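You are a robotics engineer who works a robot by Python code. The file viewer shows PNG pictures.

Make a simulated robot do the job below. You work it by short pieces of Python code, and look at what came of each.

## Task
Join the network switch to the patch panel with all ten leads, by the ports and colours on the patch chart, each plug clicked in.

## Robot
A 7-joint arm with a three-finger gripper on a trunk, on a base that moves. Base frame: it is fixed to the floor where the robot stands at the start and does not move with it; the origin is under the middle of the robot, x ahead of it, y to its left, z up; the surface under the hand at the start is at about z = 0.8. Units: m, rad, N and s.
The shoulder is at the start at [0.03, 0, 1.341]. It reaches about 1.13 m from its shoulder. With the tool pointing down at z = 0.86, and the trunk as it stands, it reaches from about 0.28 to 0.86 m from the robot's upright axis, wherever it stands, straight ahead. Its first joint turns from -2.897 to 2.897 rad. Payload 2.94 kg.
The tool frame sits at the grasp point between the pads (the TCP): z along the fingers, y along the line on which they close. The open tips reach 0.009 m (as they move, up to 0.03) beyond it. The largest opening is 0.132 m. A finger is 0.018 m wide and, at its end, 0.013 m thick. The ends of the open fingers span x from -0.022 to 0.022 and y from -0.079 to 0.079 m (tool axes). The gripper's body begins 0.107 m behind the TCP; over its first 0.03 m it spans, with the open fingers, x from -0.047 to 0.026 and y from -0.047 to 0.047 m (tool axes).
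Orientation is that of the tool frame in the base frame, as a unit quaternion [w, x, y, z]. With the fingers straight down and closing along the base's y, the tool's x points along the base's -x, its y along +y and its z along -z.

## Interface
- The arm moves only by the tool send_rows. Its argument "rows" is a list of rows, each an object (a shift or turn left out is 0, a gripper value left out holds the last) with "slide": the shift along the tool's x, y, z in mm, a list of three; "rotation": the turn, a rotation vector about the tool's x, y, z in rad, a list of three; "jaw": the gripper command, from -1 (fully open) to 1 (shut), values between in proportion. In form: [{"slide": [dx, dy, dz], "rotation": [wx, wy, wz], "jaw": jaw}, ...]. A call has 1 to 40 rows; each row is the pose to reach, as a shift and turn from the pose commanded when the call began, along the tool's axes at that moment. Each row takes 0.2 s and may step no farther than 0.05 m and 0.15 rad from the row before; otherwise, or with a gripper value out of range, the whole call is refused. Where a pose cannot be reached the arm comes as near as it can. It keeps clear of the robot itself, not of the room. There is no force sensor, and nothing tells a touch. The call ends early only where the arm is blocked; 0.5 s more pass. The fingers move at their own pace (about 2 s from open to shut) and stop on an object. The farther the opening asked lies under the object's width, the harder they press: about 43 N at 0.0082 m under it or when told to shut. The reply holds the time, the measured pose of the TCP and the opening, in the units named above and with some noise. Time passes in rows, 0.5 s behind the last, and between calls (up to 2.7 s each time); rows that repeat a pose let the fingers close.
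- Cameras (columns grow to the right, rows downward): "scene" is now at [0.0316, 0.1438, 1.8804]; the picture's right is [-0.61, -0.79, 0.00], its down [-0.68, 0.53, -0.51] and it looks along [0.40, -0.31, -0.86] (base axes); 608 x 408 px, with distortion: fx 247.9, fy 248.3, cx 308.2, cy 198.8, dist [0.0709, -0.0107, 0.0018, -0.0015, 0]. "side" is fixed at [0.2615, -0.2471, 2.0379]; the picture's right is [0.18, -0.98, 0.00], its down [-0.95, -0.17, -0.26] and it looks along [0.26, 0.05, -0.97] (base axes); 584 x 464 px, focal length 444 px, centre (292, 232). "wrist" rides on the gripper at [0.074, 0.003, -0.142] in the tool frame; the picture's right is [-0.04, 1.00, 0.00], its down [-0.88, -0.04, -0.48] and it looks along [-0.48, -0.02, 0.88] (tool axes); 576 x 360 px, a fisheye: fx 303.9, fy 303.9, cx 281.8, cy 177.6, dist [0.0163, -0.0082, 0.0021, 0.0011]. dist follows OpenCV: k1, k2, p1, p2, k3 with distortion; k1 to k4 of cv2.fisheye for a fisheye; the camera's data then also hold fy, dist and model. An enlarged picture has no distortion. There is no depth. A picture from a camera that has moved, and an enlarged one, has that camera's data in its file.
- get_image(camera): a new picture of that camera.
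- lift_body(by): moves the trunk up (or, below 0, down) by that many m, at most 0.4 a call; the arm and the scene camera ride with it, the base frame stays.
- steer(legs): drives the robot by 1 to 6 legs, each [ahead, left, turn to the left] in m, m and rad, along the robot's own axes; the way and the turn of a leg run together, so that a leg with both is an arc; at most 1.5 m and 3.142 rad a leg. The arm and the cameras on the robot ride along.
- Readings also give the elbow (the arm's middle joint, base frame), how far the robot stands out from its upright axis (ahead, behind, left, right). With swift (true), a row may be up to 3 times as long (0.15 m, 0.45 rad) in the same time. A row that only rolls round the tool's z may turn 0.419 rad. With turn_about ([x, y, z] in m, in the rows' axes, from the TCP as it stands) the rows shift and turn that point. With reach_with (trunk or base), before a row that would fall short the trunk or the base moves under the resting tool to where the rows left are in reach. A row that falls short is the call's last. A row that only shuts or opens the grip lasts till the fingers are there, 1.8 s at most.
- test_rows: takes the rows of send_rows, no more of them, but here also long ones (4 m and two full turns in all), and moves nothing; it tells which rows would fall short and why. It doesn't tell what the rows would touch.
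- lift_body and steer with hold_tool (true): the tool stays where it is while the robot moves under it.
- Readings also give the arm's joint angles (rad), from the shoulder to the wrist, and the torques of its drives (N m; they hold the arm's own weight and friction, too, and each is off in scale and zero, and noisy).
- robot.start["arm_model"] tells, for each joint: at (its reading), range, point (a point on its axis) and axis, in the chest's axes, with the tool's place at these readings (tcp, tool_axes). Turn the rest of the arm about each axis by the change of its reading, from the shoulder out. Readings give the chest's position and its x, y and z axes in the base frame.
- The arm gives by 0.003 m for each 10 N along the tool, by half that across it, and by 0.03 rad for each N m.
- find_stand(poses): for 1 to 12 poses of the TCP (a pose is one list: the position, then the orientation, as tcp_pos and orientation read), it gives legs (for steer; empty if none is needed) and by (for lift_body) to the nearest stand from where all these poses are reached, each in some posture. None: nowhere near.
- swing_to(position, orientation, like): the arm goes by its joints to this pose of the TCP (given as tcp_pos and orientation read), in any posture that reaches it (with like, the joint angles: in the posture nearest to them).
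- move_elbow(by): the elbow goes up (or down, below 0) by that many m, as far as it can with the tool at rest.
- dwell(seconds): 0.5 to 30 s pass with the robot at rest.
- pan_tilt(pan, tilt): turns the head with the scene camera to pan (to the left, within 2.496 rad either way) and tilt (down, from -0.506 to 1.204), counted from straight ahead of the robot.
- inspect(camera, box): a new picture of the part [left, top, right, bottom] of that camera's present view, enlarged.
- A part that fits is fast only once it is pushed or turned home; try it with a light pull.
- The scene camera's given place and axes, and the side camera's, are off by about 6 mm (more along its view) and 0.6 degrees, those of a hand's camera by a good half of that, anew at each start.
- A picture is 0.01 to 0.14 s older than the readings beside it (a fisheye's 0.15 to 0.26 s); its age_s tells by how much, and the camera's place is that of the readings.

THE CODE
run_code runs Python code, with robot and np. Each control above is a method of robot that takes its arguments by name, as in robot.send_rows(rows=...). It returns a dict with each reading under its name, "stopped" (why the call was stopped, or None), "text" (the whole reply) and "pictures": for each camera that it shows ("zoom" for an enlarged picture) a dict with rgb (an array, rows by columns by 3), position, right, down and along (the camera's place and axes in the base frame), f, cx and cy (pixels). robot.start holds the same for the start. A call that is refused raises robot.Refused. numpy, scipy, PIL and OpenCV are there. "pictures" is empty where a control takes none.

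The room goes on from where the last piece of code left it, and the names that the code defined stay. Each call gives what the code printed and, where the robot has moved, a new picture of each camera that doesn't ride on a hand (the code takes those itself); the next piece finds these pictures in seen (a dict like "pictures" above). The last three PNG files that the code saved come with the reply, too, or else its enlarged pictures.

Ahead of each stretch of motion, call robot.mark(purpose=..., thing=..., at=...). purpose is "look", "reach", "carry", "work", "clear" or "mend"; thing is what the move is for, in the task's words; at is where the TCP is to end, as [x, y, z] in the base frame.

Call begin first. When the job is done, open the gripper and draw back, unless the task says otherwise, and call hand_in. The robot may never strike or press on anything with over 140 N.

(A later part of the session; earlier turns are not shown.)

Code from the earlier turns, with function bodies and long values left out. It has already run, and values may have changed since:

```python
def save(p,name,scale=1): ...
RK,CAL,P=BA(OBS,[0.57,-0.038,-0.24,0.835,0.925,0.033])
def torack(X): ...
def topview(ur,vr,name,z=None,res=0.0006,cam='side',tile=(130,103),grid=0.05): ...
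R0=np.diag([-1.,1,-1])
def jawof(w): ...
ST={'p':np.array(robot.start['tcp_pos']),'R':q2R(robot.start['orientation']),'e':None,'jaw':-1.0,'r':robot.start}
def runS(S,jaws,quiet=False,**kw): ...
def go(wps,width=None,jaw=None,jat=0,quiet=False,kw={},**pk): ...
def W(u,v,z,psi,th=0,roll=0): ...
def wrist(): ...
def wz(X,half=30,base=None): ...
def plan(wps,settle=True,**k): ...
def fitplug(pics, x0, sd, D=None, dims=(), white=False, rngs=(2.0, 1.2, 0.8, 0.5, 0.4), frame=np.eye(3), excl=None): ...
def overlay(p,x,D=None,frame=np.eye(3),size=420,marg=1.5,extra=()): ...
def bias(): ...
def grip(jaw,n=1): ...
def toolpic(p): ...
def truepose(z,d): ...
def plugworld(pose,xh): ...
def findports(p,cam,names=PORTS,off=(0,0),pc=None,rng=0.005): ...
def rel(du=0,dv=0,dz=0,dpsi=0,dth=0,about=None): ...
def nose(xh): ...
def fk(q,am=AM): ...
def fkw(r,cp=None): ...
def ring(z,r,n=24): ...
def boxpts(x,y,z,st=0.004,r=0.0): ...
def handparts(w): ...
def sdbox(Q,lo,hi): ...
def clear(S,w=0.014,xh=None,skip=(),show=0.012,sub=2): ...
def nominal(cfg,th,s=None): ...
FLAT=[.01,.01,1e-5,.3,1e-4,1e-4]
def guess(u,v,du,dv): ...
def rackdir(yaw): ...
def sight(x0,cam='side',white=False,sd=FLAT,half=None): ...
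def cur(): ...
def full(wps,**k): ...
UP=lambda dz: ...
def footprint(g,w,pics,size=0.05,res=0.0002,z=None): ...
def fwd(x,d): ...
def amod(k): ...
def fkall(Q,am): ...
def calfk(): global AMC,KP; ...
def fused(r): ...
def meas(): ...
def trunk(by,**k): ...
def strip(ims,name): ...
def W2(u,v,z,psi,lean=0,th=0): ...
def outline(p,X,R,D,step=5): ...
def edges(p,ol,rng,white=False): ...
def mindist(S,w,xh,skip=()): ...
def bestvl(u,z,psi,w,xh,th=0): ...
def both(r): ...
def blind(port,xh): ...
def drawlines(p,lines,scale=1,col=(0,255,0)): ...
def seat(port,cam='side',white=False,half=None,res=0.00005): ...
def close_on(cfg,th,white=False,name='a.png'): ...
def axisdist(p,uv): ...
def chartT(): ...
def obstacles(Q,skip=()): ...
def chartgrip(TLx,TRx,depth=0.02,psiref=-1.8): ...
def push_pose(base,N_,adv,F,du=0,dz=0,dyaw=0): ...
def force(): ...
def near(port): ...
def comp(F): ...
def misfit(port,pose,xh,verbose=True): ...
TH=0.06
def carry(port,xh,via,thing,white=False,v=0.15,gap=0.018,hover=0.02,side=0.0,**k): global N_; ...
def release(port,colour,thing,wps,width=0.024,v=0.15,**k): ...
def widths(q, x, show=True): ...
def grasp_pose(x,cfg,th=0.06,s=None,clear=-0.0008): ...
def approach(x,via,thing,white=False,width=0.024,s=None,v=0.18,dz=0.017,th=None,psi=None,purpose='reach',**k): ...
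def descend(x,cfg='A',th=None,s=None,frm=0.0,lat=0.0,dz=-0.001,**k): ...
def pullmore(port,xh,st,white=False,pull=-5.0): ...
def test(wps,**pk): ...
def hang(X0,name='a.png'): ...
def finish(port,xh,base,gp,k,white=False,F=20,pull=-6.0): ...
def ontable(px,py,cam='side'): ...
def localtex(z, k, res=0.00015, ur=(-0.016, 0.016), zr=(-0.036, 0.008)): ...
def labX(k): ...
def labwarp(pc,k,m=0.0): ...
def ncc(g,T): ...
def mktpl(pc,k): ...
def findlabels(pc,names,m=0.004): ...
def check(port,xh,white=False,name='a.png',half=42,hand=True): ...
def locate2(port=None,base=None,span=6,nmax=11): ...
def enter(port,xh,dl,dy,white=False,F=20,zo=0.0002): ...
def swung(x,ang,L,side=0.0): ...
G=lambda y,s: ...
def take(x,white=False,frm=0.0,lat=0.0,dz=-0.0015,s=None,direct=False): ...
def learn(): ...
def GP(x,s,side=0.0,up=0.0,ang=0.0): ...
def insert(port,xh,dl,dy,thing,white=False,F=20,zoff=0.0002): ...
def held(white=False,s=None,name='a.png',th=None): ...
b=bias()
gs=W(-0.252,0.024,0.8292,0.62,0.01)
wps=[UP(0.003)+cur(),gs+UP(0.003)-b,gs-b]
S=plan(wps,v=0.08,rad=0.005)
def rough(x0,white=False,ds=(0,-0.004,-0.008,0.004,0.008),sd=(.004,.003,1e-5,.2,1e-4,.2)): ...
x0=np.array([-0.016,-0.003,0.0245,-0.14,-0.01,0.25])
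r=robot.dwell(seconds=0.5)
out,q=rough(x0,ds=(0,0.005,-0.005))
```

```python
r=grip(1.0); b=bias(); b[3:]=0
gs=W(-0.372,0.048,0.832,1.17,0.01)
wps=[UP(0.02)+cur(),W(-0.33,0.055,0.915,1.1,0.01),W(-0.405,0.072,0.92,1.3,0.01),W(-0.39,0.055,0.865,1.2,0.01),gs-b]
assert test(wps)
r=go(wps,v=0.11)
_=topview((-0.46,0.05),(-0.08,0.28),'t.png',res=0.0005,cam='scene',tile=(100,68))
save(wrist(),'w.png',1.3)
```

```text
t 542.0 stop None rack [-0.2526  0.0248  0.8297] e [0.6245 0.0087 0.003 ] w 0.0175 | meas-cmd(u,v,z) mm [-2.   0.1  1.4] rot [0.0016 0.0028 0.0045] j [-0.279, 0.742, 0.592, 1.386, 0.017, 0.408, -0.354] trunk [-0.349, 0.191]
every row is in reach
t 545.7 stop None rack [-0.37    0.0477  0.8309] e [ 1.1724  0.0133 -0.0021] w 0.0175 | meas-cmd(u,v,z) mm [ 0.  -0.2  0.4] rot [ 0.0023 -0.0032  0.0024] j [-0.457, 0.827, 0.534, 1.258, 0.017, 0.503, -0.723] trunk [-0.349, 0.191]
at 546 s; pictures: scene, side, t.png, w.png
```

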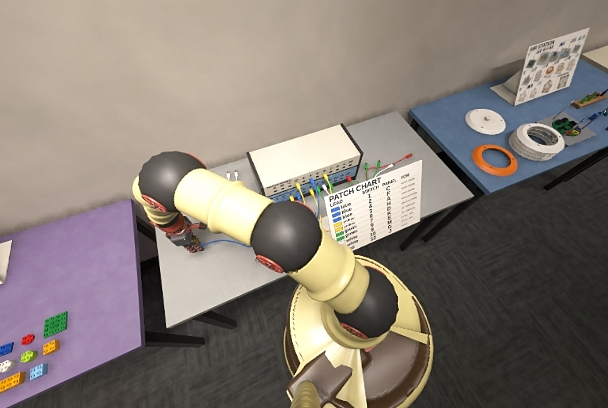

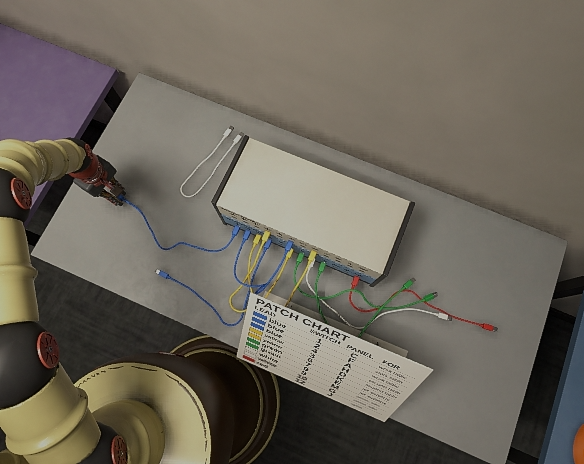

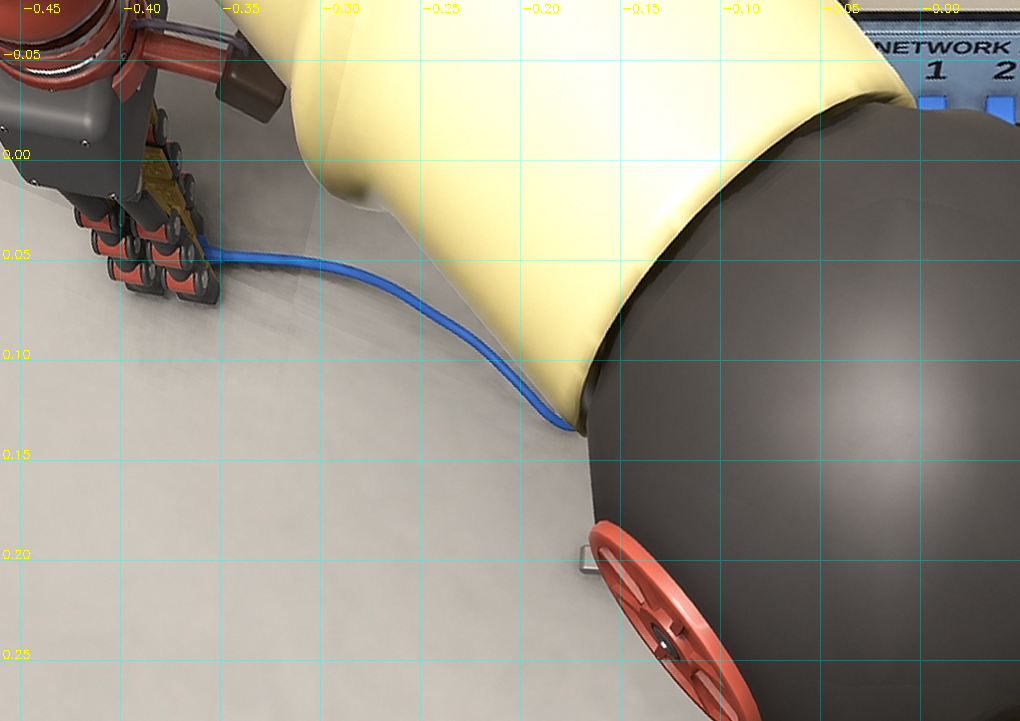

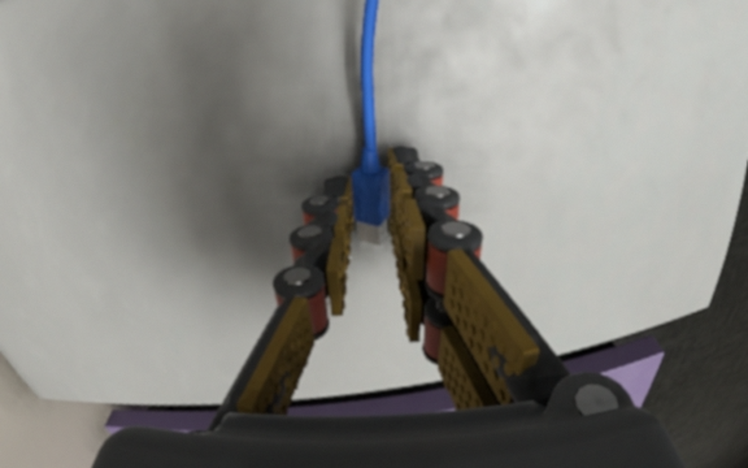

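```python
b=bias(); b[3:]=0
gs=W(-0.335,0.165,0.833,1.8,0.01)
wps=[W(-0.35,0.05,0.92,1.2,0.01),W(-0.26,0.07,1.13,1.35,0.01),W(-0.26,0.17,1.08,1.8,0.01),W(-0.315,0.19,0.92,1.9,0.01),gs+UP(0.02)-b,gs-b]
assert test(wps)
r=go(wps,v=0.15,rad=0.04)
_=topview((-0.46,0.05),(-0.08,0.28),'t.png',res=0.0006)
save(wrist(),'w.png',1.3)
```

```text
every row is in reach
t 551.0 stop None rack [-0.3357  0.1661  0.8339] e [1.8061 0.0113 0.0029] w 0.0175 | meas-cmd(u,v,z) mm [-0.7  0.9  1.2] rot [0.0006 0.0032 0.0061] j [-0.548, 0.616, 0.7, 1.501, 0.042, 0.318, -1.29] trunk [-0.349, 0.191]
at 551 s; pictures: scene, side, t.png, w.png
```

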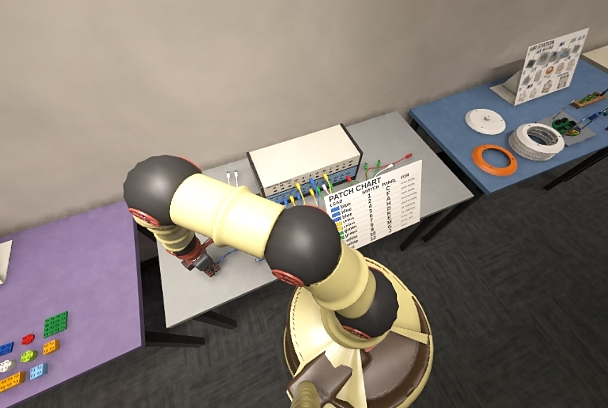

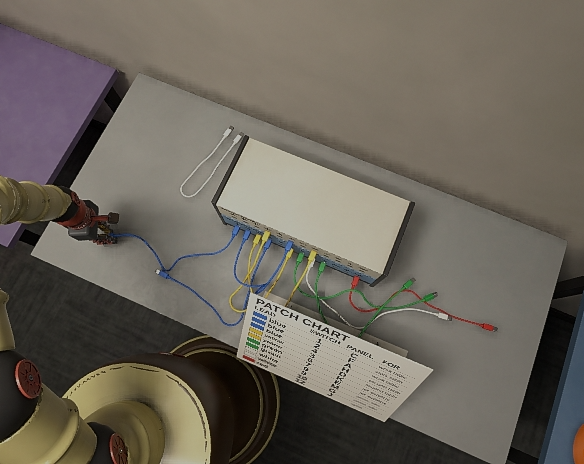

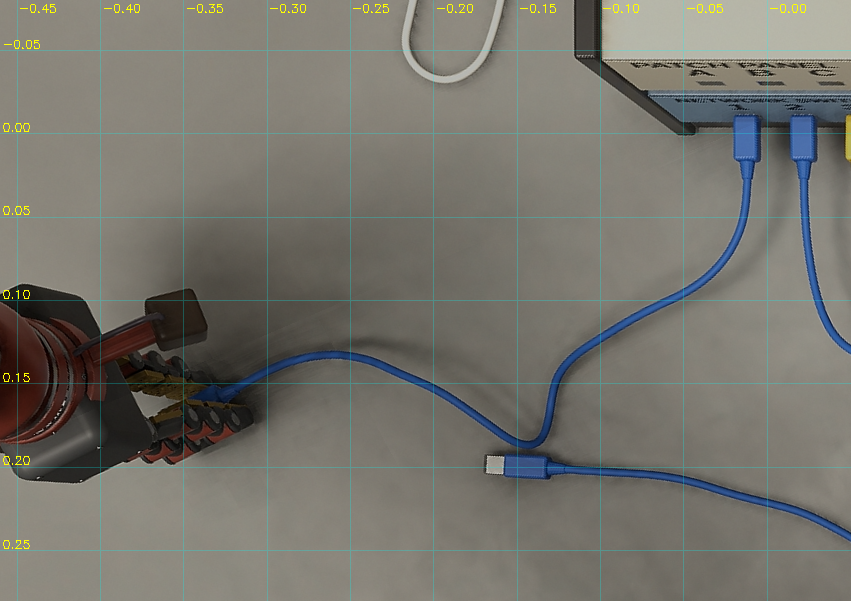

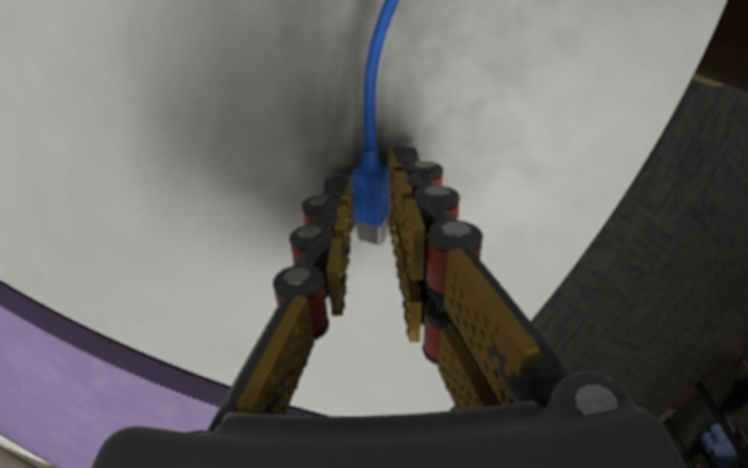

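```python
S=np.vstack([cur(),plan([cur()+UP(0.025)],v=0.08)]); r=runS(S,[jawof(0.032)]*len(S))
r=robot.dwell(seconds=0.5); ST['r']=r
_=topview((-0.46,0.05),(-0.08,0.28),'t.png',res=0.0006)
save(wrist(),'w.png',1.3)
```

```text
t 553.0 stop None rack [-0.3353  0.1658  0.8576] e [1.7966 0.0107 0.0057] w 0.0319 | meas-cmd(u,v,z) mm [-0.2  0.6 -0. ] rot [-0.0006  0.0057 -0.0034] j [-0.546, 0.569, 0.691, 1.531, 0.037, 0.347, -1.278] trunk [-0.349, 0.191]
at 554 s; pictures: scene, side, t.png, w.png
```

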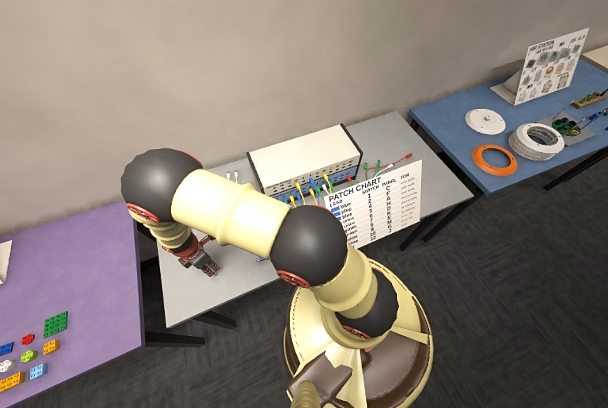

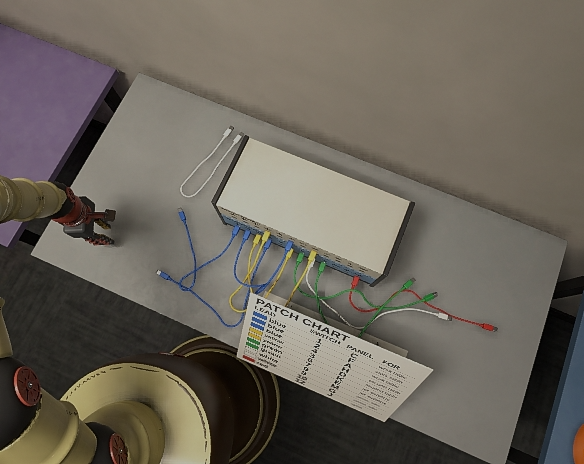

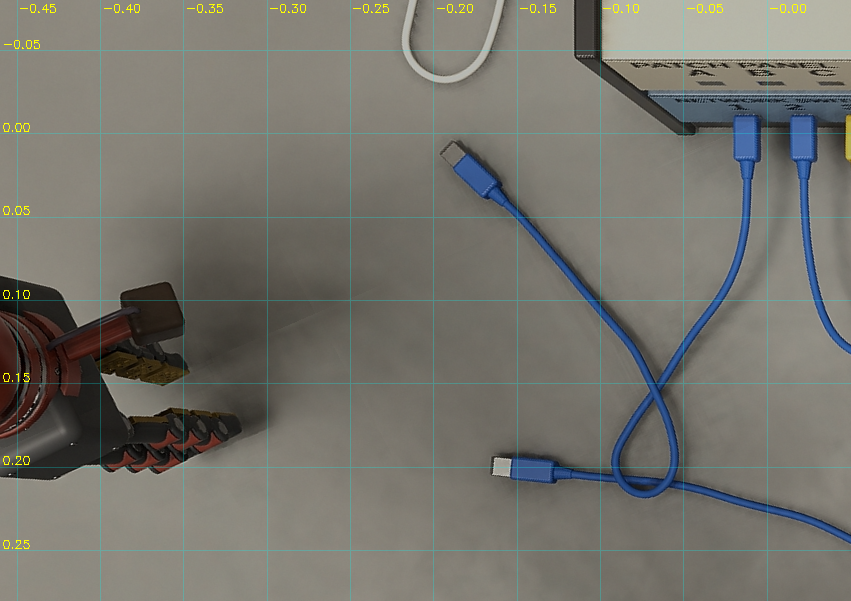

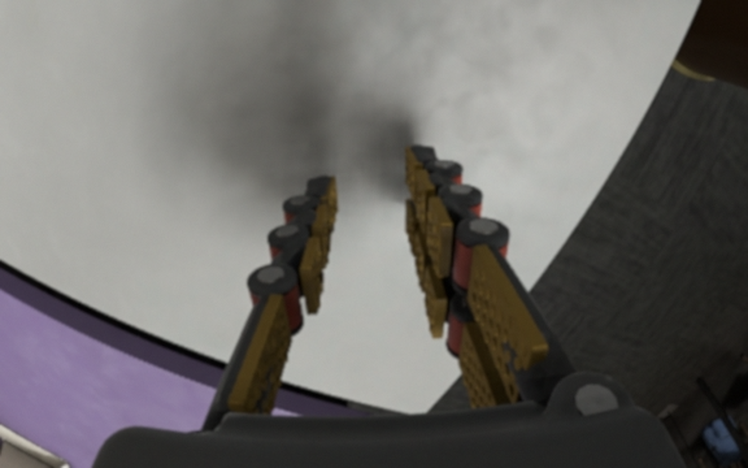

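```python
print(cur())
```

```text
[0.4774 0.3287 0.8576 1.8    0.01   0.    ]
at 554 s; pictures: none, as the robot has not moved
```

```python
_=topview((-0.42,0.25),(-0.12,0.32),'a.png',res=0.0006)
x,im=sight(guess(-0.183,0.017,-0.68,-0.73),'side')
x2,im2=sight(x,'side',sd=(.01,.01,.003,.3,.3,.5))
strip([im,im2],'b.png')
print(FLAT)
```

```text
side plug [-0.1838  0.0169  0.8047] dir [-0.7278 -0.6858] ang [0.5796 0.     0.    ] rms 0.56
side plug [-0.1842  0.0168  0.8044] dir [-0.7267 -0.687 ] ang [0.5779 0.095  0.0987] rms 0.28
[0.01, 0.01, 1e-05, 0.3, 0.0001, 0.0001]
at 554 s; pictures: a.png, b.png
```

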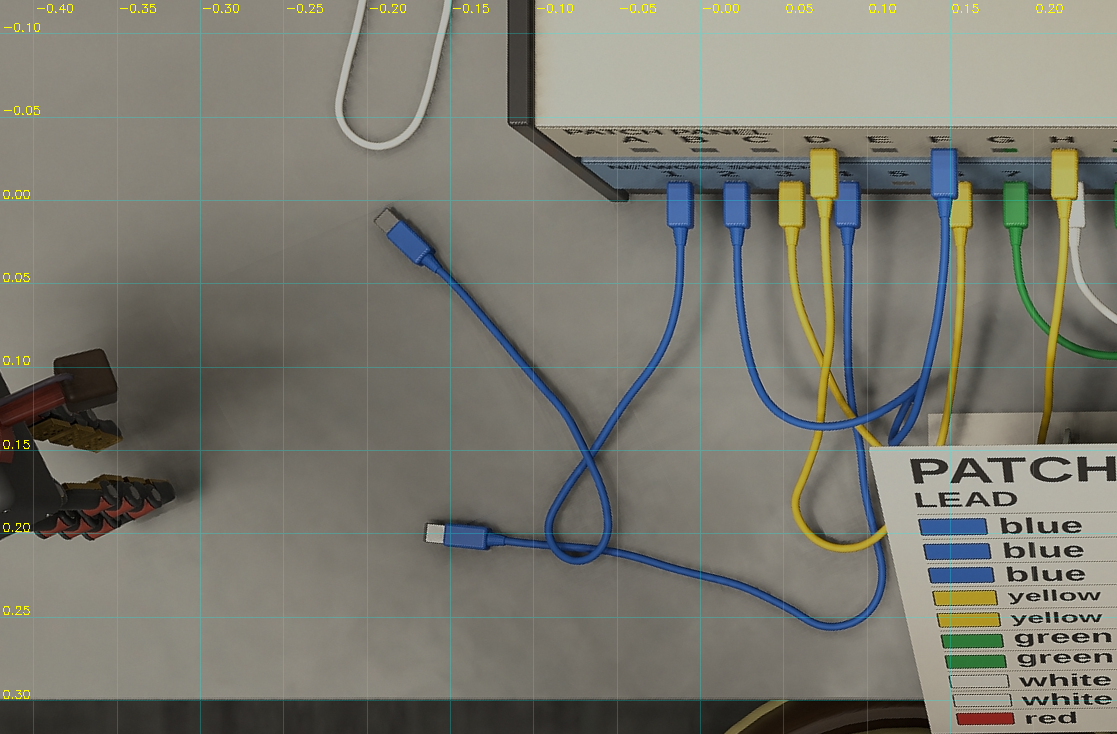

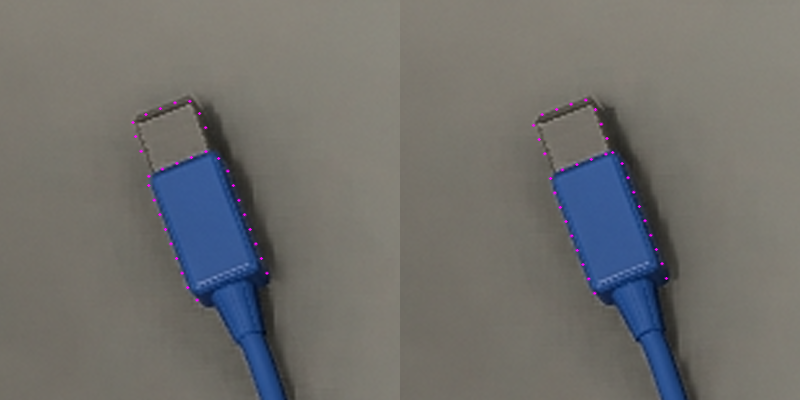

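```python
def take(x,white=False,frm=0.0,lat=0.0,dz=-0.0015,s=None,direct=False,th=None):
    th=TH if th is None else th
    g=grasp_pose(x,'A',th,s); g[3]+=2*np.pi*np.round((cur()[3]-g[3])/(2*np.pi)); b=bias(); b[3:]*=0.5; g=g-b+UP(dz)
    off=fwd(x,frm)+np.r_[-np.sin(x[3])*lat,np.cos(x[3])*lat,0,0,0,0]
    wps=[g] if direct else [g+off+UP(0.009),g+off+UP(0.002),g+UP(0.0015),g] if (frm or lat) else [g+UP(0.007),g]
    S=plan(wps,v=0.05,rad=0.003); r=runS(np.vstack([S,S[-1:]]),[ST['jaw']]*len(S)+[1.0])
    return held(white,s,th=th)
g=grasp_pose(x,'A',0.01,0.0245); print(g,torack(g[:3]))
via=[W(-0.30,0.135,0.895,1.55,0.01)]
print(test(via+[g+UP(0.05),g]))
```

```text
[0.5656 0.1335 0.8287 0.5796 0.01   0.    ] [-0.1658  0.0339  0.8287]
every row is in reach
True
at 554 s; pictures: scene, side
```

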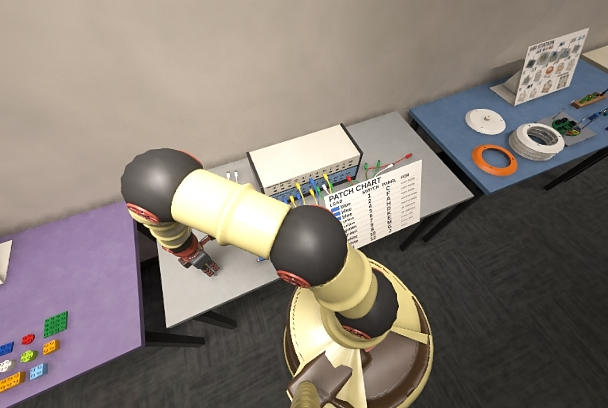

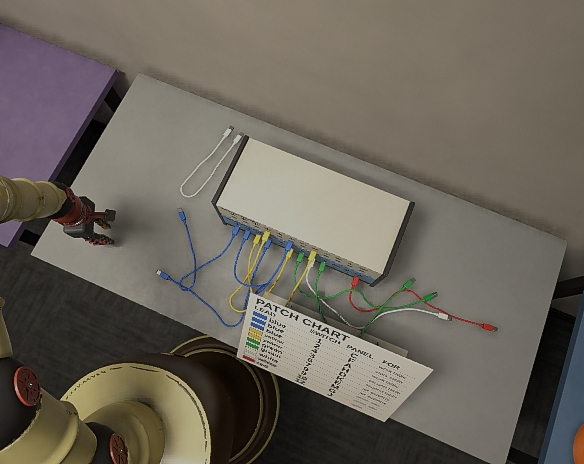

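```python
x=approach(x,via,'blue lead 1-C, free plug',width=0.026,s=0.0245,th=0.01,dz=0.017)
x3,im3=sight(x,'wrist',sd=(.01,.01,.003,.3,.3,.5)); strip([im3],'b.png')
```

```text
clear: 
t 556.8 stop None rack [-0.1636  0.0335  0.8453] e [0.5787 0.0112 0.0022] w 0.0256 | meas-cmd(u,v,z) mm [ 1.3 -0.3 -0. ] rot [ 0.0025  0.0002 -0.0009] j [-0.148, 0.611, 0.681, 1.492, 0.023, 0.342, -0.445] trunk [-0.349, 0.191]
wrist plug [-0.1796  0.0188  0.8047] dir [-0.7199 -0.6941] ang [0.5681 0.     0.    ] rms 0.24
wrist plug [-0.1797  0.0187  0.8039] dir [-0.7192 -0.6948] ang [ 0.5671 -0.0515 -0.0018] rms 0.20
at 557 s; pictures: scene, side, a.png, b.png
```

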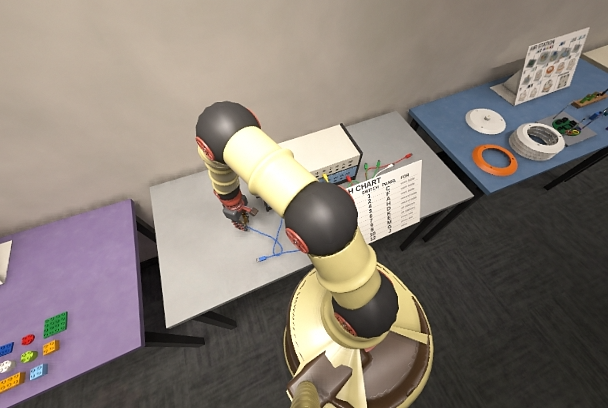

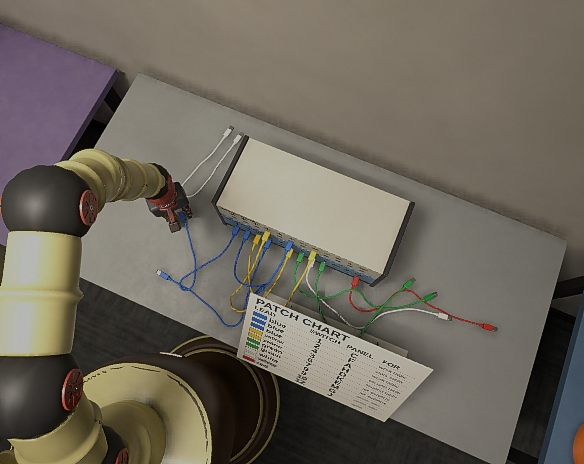

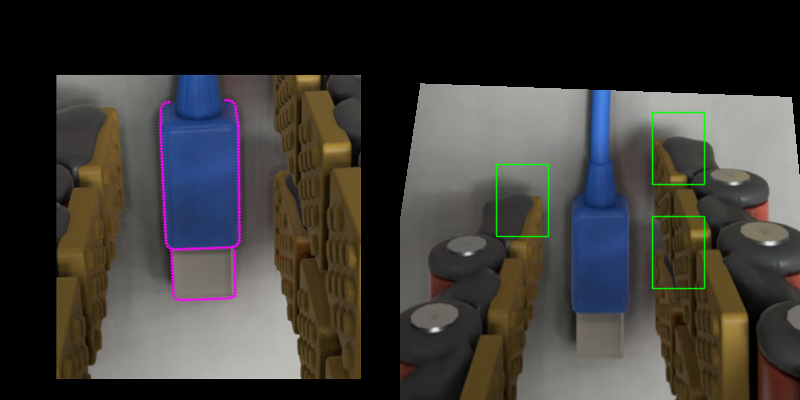

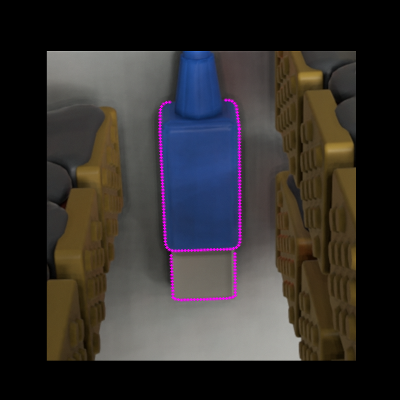

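```python
xh=take(x,s=0.0245,th=0.01)
```

```text
t 559.6 stop None rack [-0.1635  0.0347  0.8273] e [0.5703 0.0072 0.0048] w 0.0138 | meas-cmd(u,v,z) mm [-0.3 -1.6  0. ] rot [0.0038 0.005  0.0017] j [-0.148, 0.646, 0.686, 1.471, 0.023, 0.328, -0.435] trunk [-0.349, 0.191]
in hand [-0.0259 -0.0002  0.0246 -0.0067 -0.0086  0.    ] rms 0.22 z by readings 0.0237 z-free 0.0242 w 0.0138 tq [-0.96, -20.2, -26.08, -7.39]
at 560 s; pictures: scene, side, a.png
```

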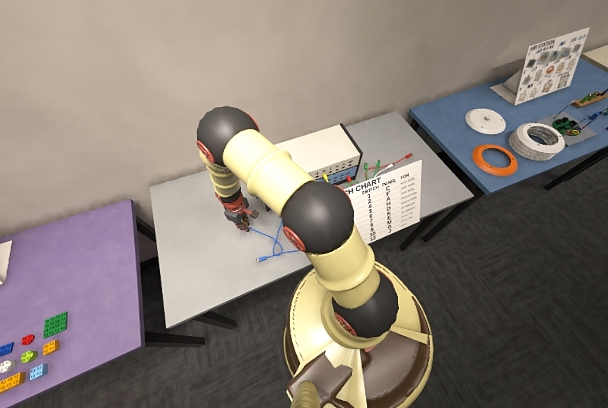

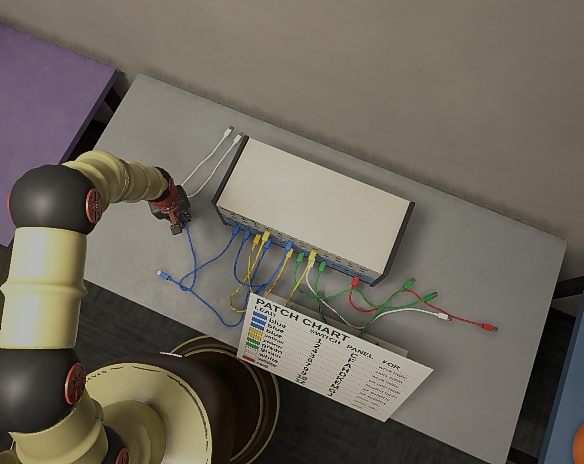

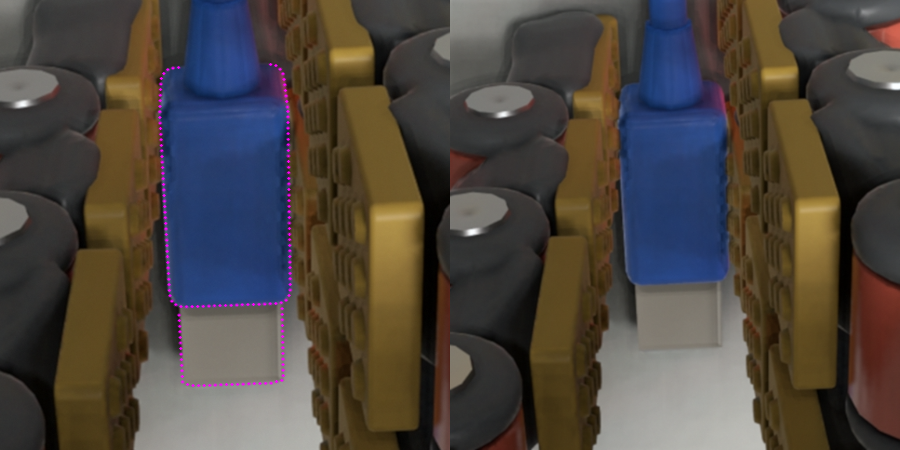

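```python
PS=RK[2]
via=[W(-0.155,0.045,0.90,0.5,0.01),W(-0.08,0.075,0.975,0.15,0.01),W(0.02,0.068,1.0,PS+0.05,0.01),W(0.058,0.056,0.997,PS,0.01)]
print(test(via))
xh,(dl,dy,ee)=carry('C',xh,via,'blue lead 1-C, free plug',v=0.13,hover=0.012)
```

```text
every row is in reach
True
clear: plug-rack 6.0@1.00, finger-plugs 8.1@1.00
t 564.3 stop None rack [0.0632 0.0439 0.966 ] e [-0.2287  0.0061  0.0004] w 0.0138 | meas-cmd(u,v,z) mm [-0.9 -1.   0.3] rot [0.001  0.0023 0.0002] j [0.279, 0.3, 0.663, 1.735, 0.005, 0.433, -0.047] trunk [-0.349, 0.191]
marks c' E e' 5 5' f' G g' 6' h' J j' rms 0.2 d [-0.1 -0.2  0.1 -1.7 -0.7 -0.9] | hand [-0.026  -0.0004  0.0246 -0.0203] F -0.5 w 0.0138
nose vs C (u,v,z) mm [-0.4   6.16 -0.33] seat 6.36 yaw -0.014 pitch -0.004 roll 0.002
at 564 s; pictures: scene, side, w.png, a.png
```

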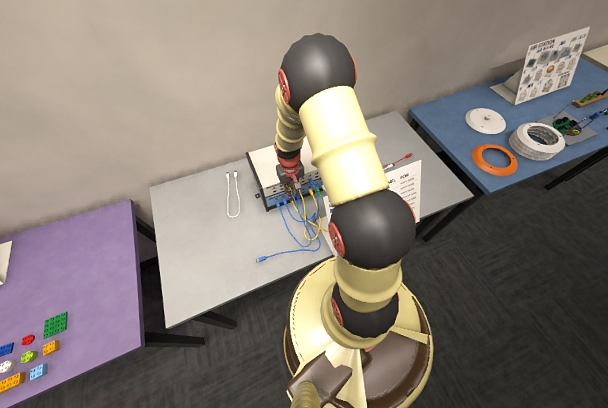

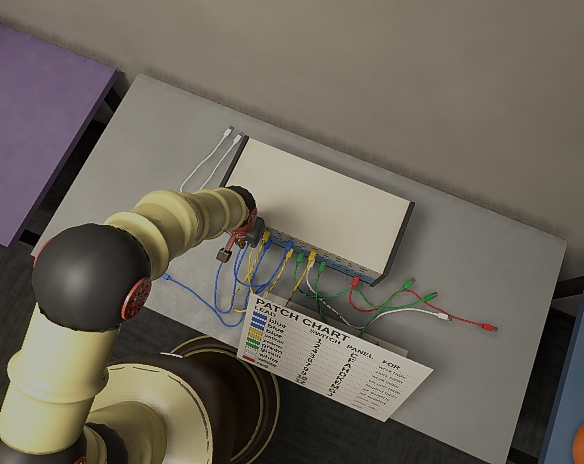

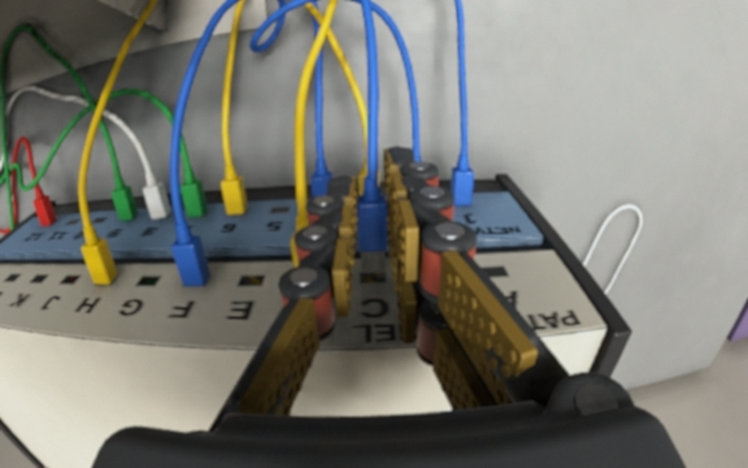

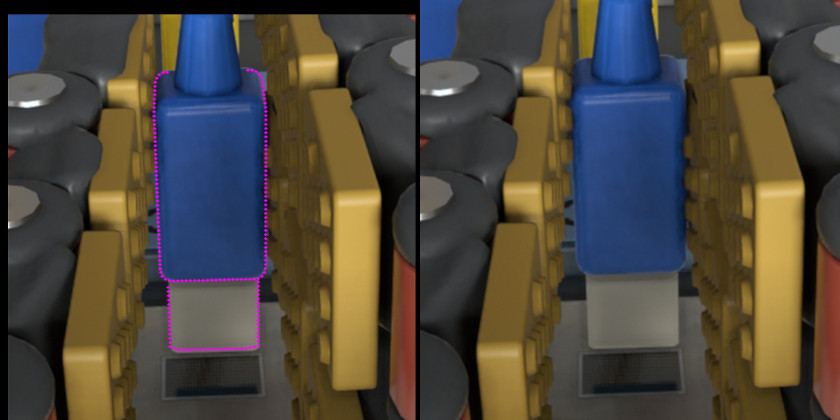

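```python
ok,xh,st=insert('C',xh,dl,dy,'blue lead 1-C, free plug')
print(ok,st)
```

```text
marks c' E e' 5 5' 1' f' G g' 6' h' J j' rms 0.3 d [ 1.5 -0.7 -0.1 -0.9 -0.3  0.5] | hand [-0.026  -0.0004  0.0246 -0.0203] F -0.4 w 0.0138
nose vs C (u,v,z) mm [-0.81  3.62 -0.14] seat 3.70 yaw 0.001 pitch -0.006 roll 0.002
marks c' A E e' 5 5' 1' f' G g' 6' h' J j' rms 0.3 d [ 0.5  0.  -1.3 -0.   0.6  0.3] | hand [-0.026  -0.0004  0.0246 -0.0216] F 3.6 w 0.0138
nose vs C (u,v,z) mm [ 0.34 -4.62  0.85] seat -5.13 yaw -0.001 pitch -0.007 roll 0.002
marks A a' E e' 5 5' 1' f' G g' 6' h' J j' rms 0.3 d [-0.7  1.  -0.  -3.5 -3.7 -0.8] | hand [-0.0259 -0.0006  0.0246 -0.0294] F 20.4 w 0.0138
nose vs C (u,v,z) mm [ -0.03 -11.49   0.61] seat -11.86 yaw -0.010 pitch -0.004 roll 0.001
marks A a' E e' 5 5' 1' f' G g' 6' h' J j' rms 0.3 d [-0.1  0.1  0.3 -1.5  0.3 -0.1] | hand [-0.0259 -0.0006  0.0246 -0.0304] F -5.5 w 0.0138
nose vs C (u,v,z) mm [ -0.03 -11.32   0.58] seat -11.66 yaw -0.009 pitch -0.006 roll 0.003
HELD pull -7.9
True (array([ 0.5046, -0.0892,  0.9662, -0.2149,  0.0086, -0.0001]), np.float64(0.003616073750538303), {'du': np.float64(0.0006511620473512281), 'dz': np.float64(0.00027409623336504635), 'dyaw': np.float64(-0.0008390400998412595)}, array([-0.    , -0.0113,  0.0006]))
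at 570 s; pictures: scene, side, a.png, b.png
```

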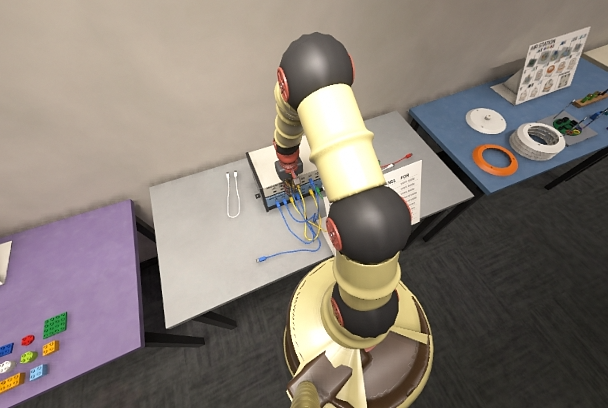

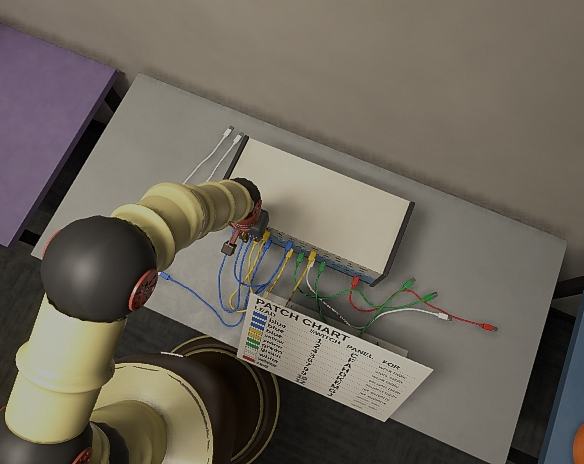

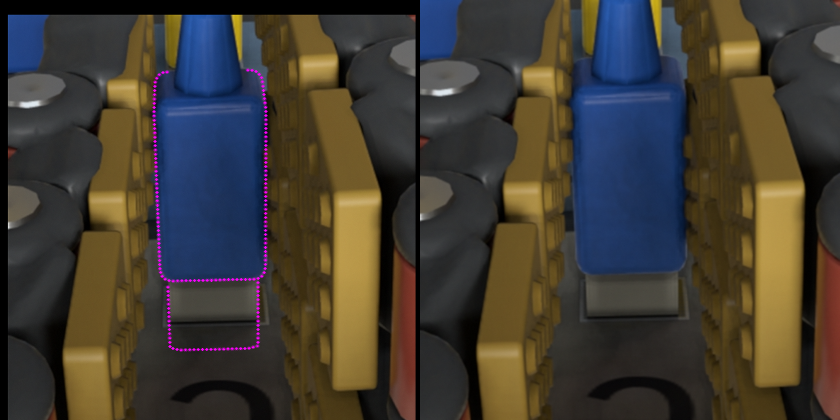

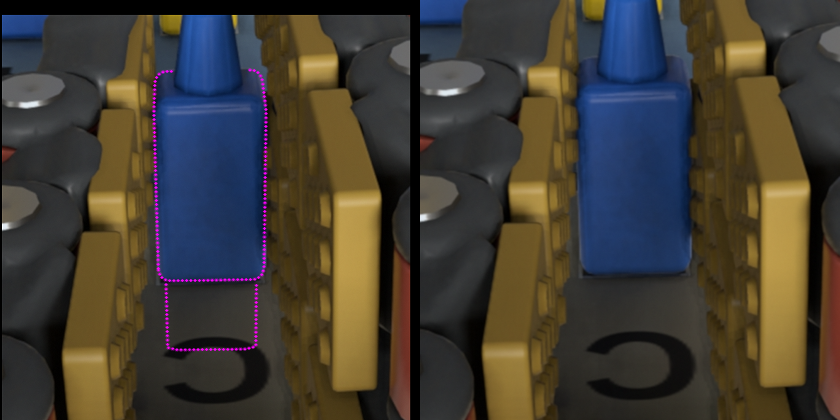

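```python
x,im=sight(guess(-0.152,0.20,-1,0),'side')
xs,im2=sight(x,'scene')
strip([im,im2],'b.png')
_=topview((-0.25,0.25),(-0.05,0.32),'a.png',res=0.0006,cam='scene',tile=(100,68))
g=grasp_pose(x,'A',0.01,0.0245); print(g,torack(g[:3]))
```

```text
side plug [-0.1527  0.2007  0.8047] dir [-0.9978 -0.0664] ang [ 1.2689  0.     -0.    ] rms 0.26
scene plug [-0.1534  0.2011  0.8047] dir [-0.9965 -0.0831] ang [1.2521 0.     0.    ] rms 0.47
[0.3929 0.1361 0.8287 1.2689 0.01   0.    ] [-0.128   0.2024  0.8287]
at 570 s; pictures: b.png, a.png
```

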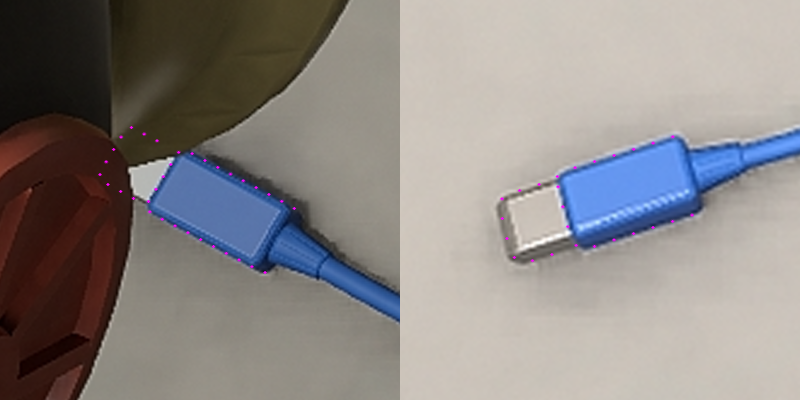

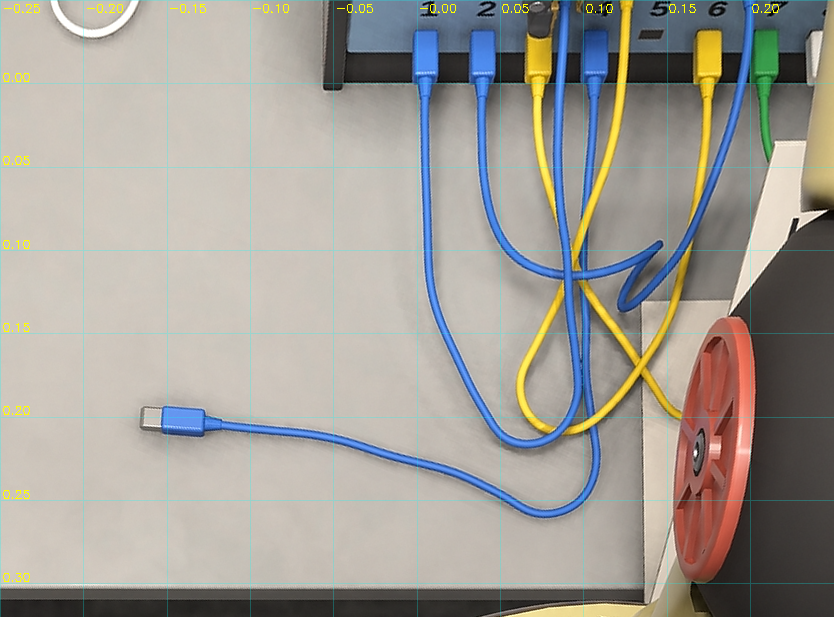

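```python
via=[rel(0,0.002,0.018),W(0.055,0.045,1.03,PS,0.01),W(-0.04,0.11,1.0,0.5,0.01)]
print(test(via+[g+UP(0.05),g]))
print(ST['r']['text'][:1500])
```

```text
every row is in reach
True
t: 569.6
tcp_pos: [0.5188, -0.0916, 0.9666]
orientation: [0.002, 0.107, 0.994, 0.002]
grip_width: 0.0138
joint angles: [0.283, 0.34, 0.621, 1.716, 0.01, 0.454, -0.07]
joint torques: [0.87, -17.4, -22.08, -4.63, 0.1, 1.52, -0.21]
elbow: [0.2978, -0.0307, 1.5879]
joints allow a turn about the tool's z of: [2.967, -2.793]
trunk travel left (down, up): [-0.349, 0.191]
robot x, y, heading: [-0.0054, 0.0466, 0.011]
stands out: [0.582, 0.28, 0.27, 0.27]
chest position: [0.0032, 0.0453, 1.2842]
chest axes: [[1.0, 0.0075, -0.0059], [-0.0075, 1.0, 0.0004], [0.0059, -0.0004, 1.0]]
head pan, tilt: [-0.658, 1.033]
at 570 s; pictures: scene, side
```

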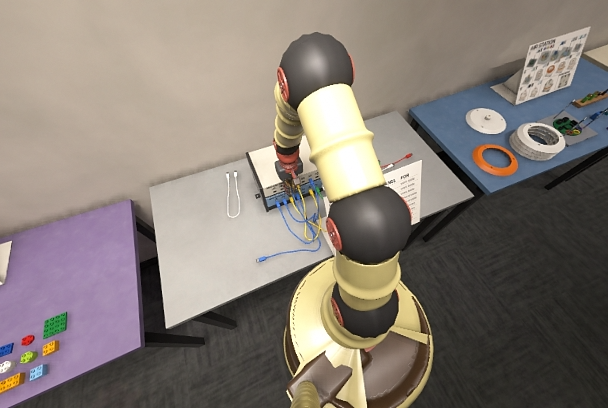

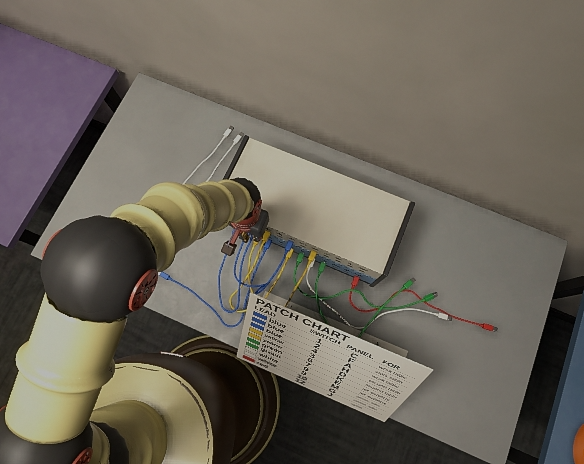

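```python
release('C','blue','blue lead 1-C',[W(0.06,0.042,1.02,PS,0.01)],width=0.026)
x=approach(x,[W(-0.04,0.11,1.0,0.5,0.01)],'blue lead 4-A, free plug',width=0.026,s=0.0245,th=0.01,dz=0.017)
```

```text
clear: finger-plugs 2.1@0.00, finger-rack 9.1@0.00
t 570.5 stop None rack [0.0643 0.0297 0.9657] e [-0.2145 -0.0067  0.0058] w 0.0197 | meas-cmd(u,v,z) mm [-1.3 -0.9 -1.3] rot [0.0068 0.0037 0.0012] j [0.284, 0.346, 0.62, 1.714, 0.017, 0.464, -0.077] trunk [-0.349, 0.191]
t 572.0 stop None rack [0.0595 0.0422 1.0199] e [-0.2315  0.0076  0.0022] w 0.0258 | meas-cmd(u,v,z) mm [-0.5  0.2 -0.1] rot [0.0027 0.0018 0.004 ] j [0.274, 0.23, 0.59, 1.785, 0.007, 0.525, -0.04] trunk [-0.349, 0.191]
clear: 
t 576.2 stop None rack [-0.1275  0.2018  0.8473] e [1.2722 0.0097 0.0052] w 0.0258 | meas-cmd(u,v,z) mm [-0.  -0.5  1.5] rot [0.0012 0.0051 0.0033] j [-0.222, 0.333, 0.923, 1.803, 0.168, 0.077, -1.21] trunk [-0.349, 0.191]
wrist plug [-0.1515  0.2015  0.8047] dir [-0.9975 -0.0704] ang [ 1.2648 -0.     -0.    ] rms 0.29
at 576 s; pictures: scene, side, a.png
```

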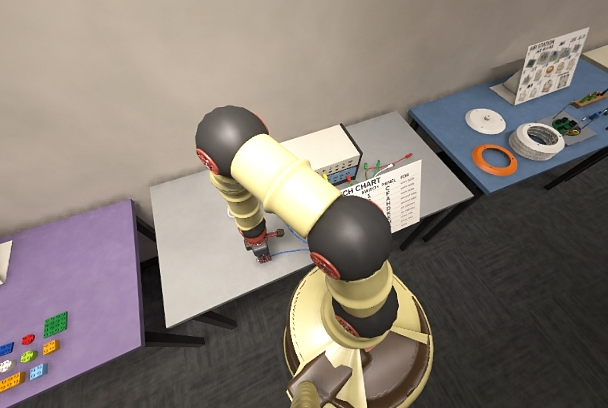

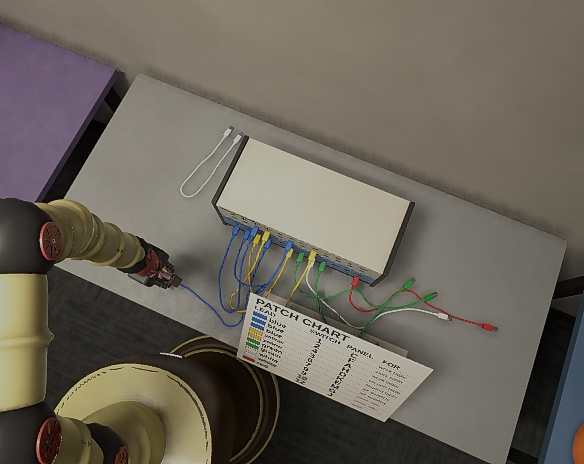

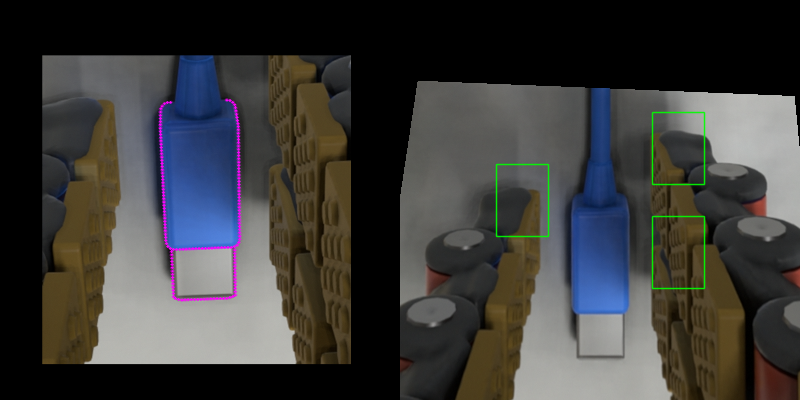

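```python
xh=take(x,s=0.0245,th=0.01)
```

```text
t 579.1 stop None rack [-0.1286  0.2045  0.8283] e [1.2602 0.0067 0.0026] w 0.014 | meas-cmd(u,v,z) mm [-1.9  0.8  2.5] rot [-0.0017  0.006  -0.0029] j [-0.229, 0.368, 0.953, 1.763, 0.166, 0.052, -1.189] trunk [-0.349, 0.191]
in hand [-0.0248 -0.0003  0.0248 -0.0099 -0.0084  0.    ] rms 0.27 z by readings 0.0248 z-free 0.0241 w 0.014 tq [0.16, -13.97, -21.79, -3.01]
at 579 s; pictures: scene, side, a.png
```

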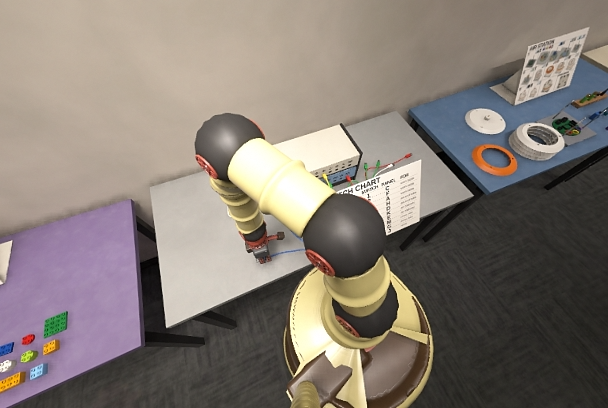

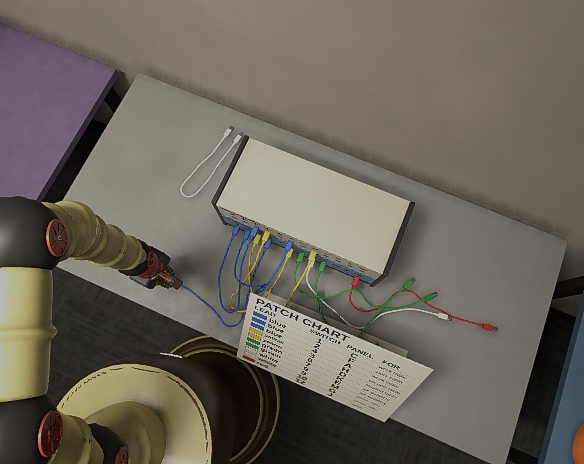

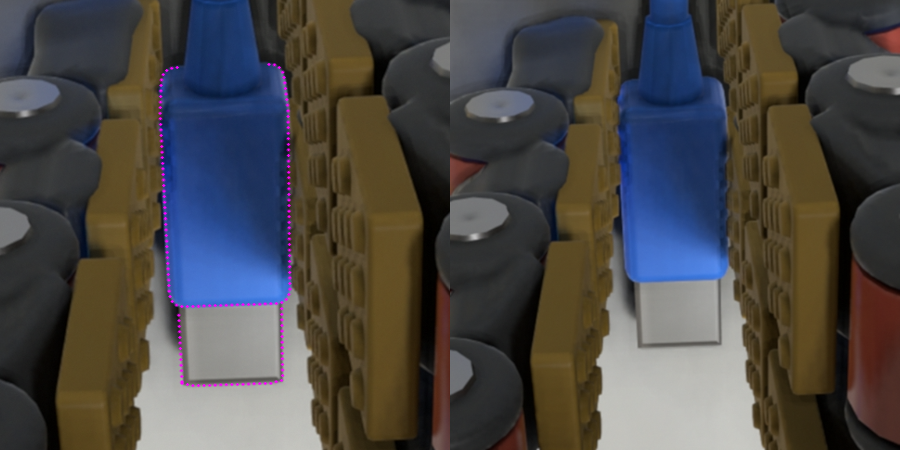

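```python
via=[W(-0.118,0.175,0.89,1.1,0.01),W(-0.075,0.105,0.965,0.45,0.01),W(-0.008,0.06,0.995,PS+0.03,0.01)]
print(test(via))
xh,(dl,dy,ee)=carry('A',xh,via,'blue lead 4-A, free plug',v=0.13,hover=0.010)
```

```text
every row is in reach
True
clear: plug-rack 6.0@1.00
t 583.2 stop None rack [-0.0007  0.0422  0.9637] e [-0.2262  0.0083  0.0016] w 0.014 | meas-cmd(u,v,z) mm [-1.6 -0.4  0.3] rot [ 0.0016 -0.0003 -0.0005] j [0.154, 0.318, 0.648, 1.735, 0.003, 0.429, 0.077] trunk [-0.349, 0.191]
marks a' c' 3' d' E e' 5 f' G g' 6' 7' rms 0.3 d [-1.3  0.1 -1.3 -0.5 -0.8 -0.3] | hand [-0.0249 -0.0003  0.0248 -0.0144] F -0.5 w 0.014
nose vs A (u,v,z) mm [ 0.54  5.73 -1.33] seat 6.53 yaw -0.005 pitch -0.001 roll 0.003
at 583 s; pictures: scene, side, w.png, a.png
```

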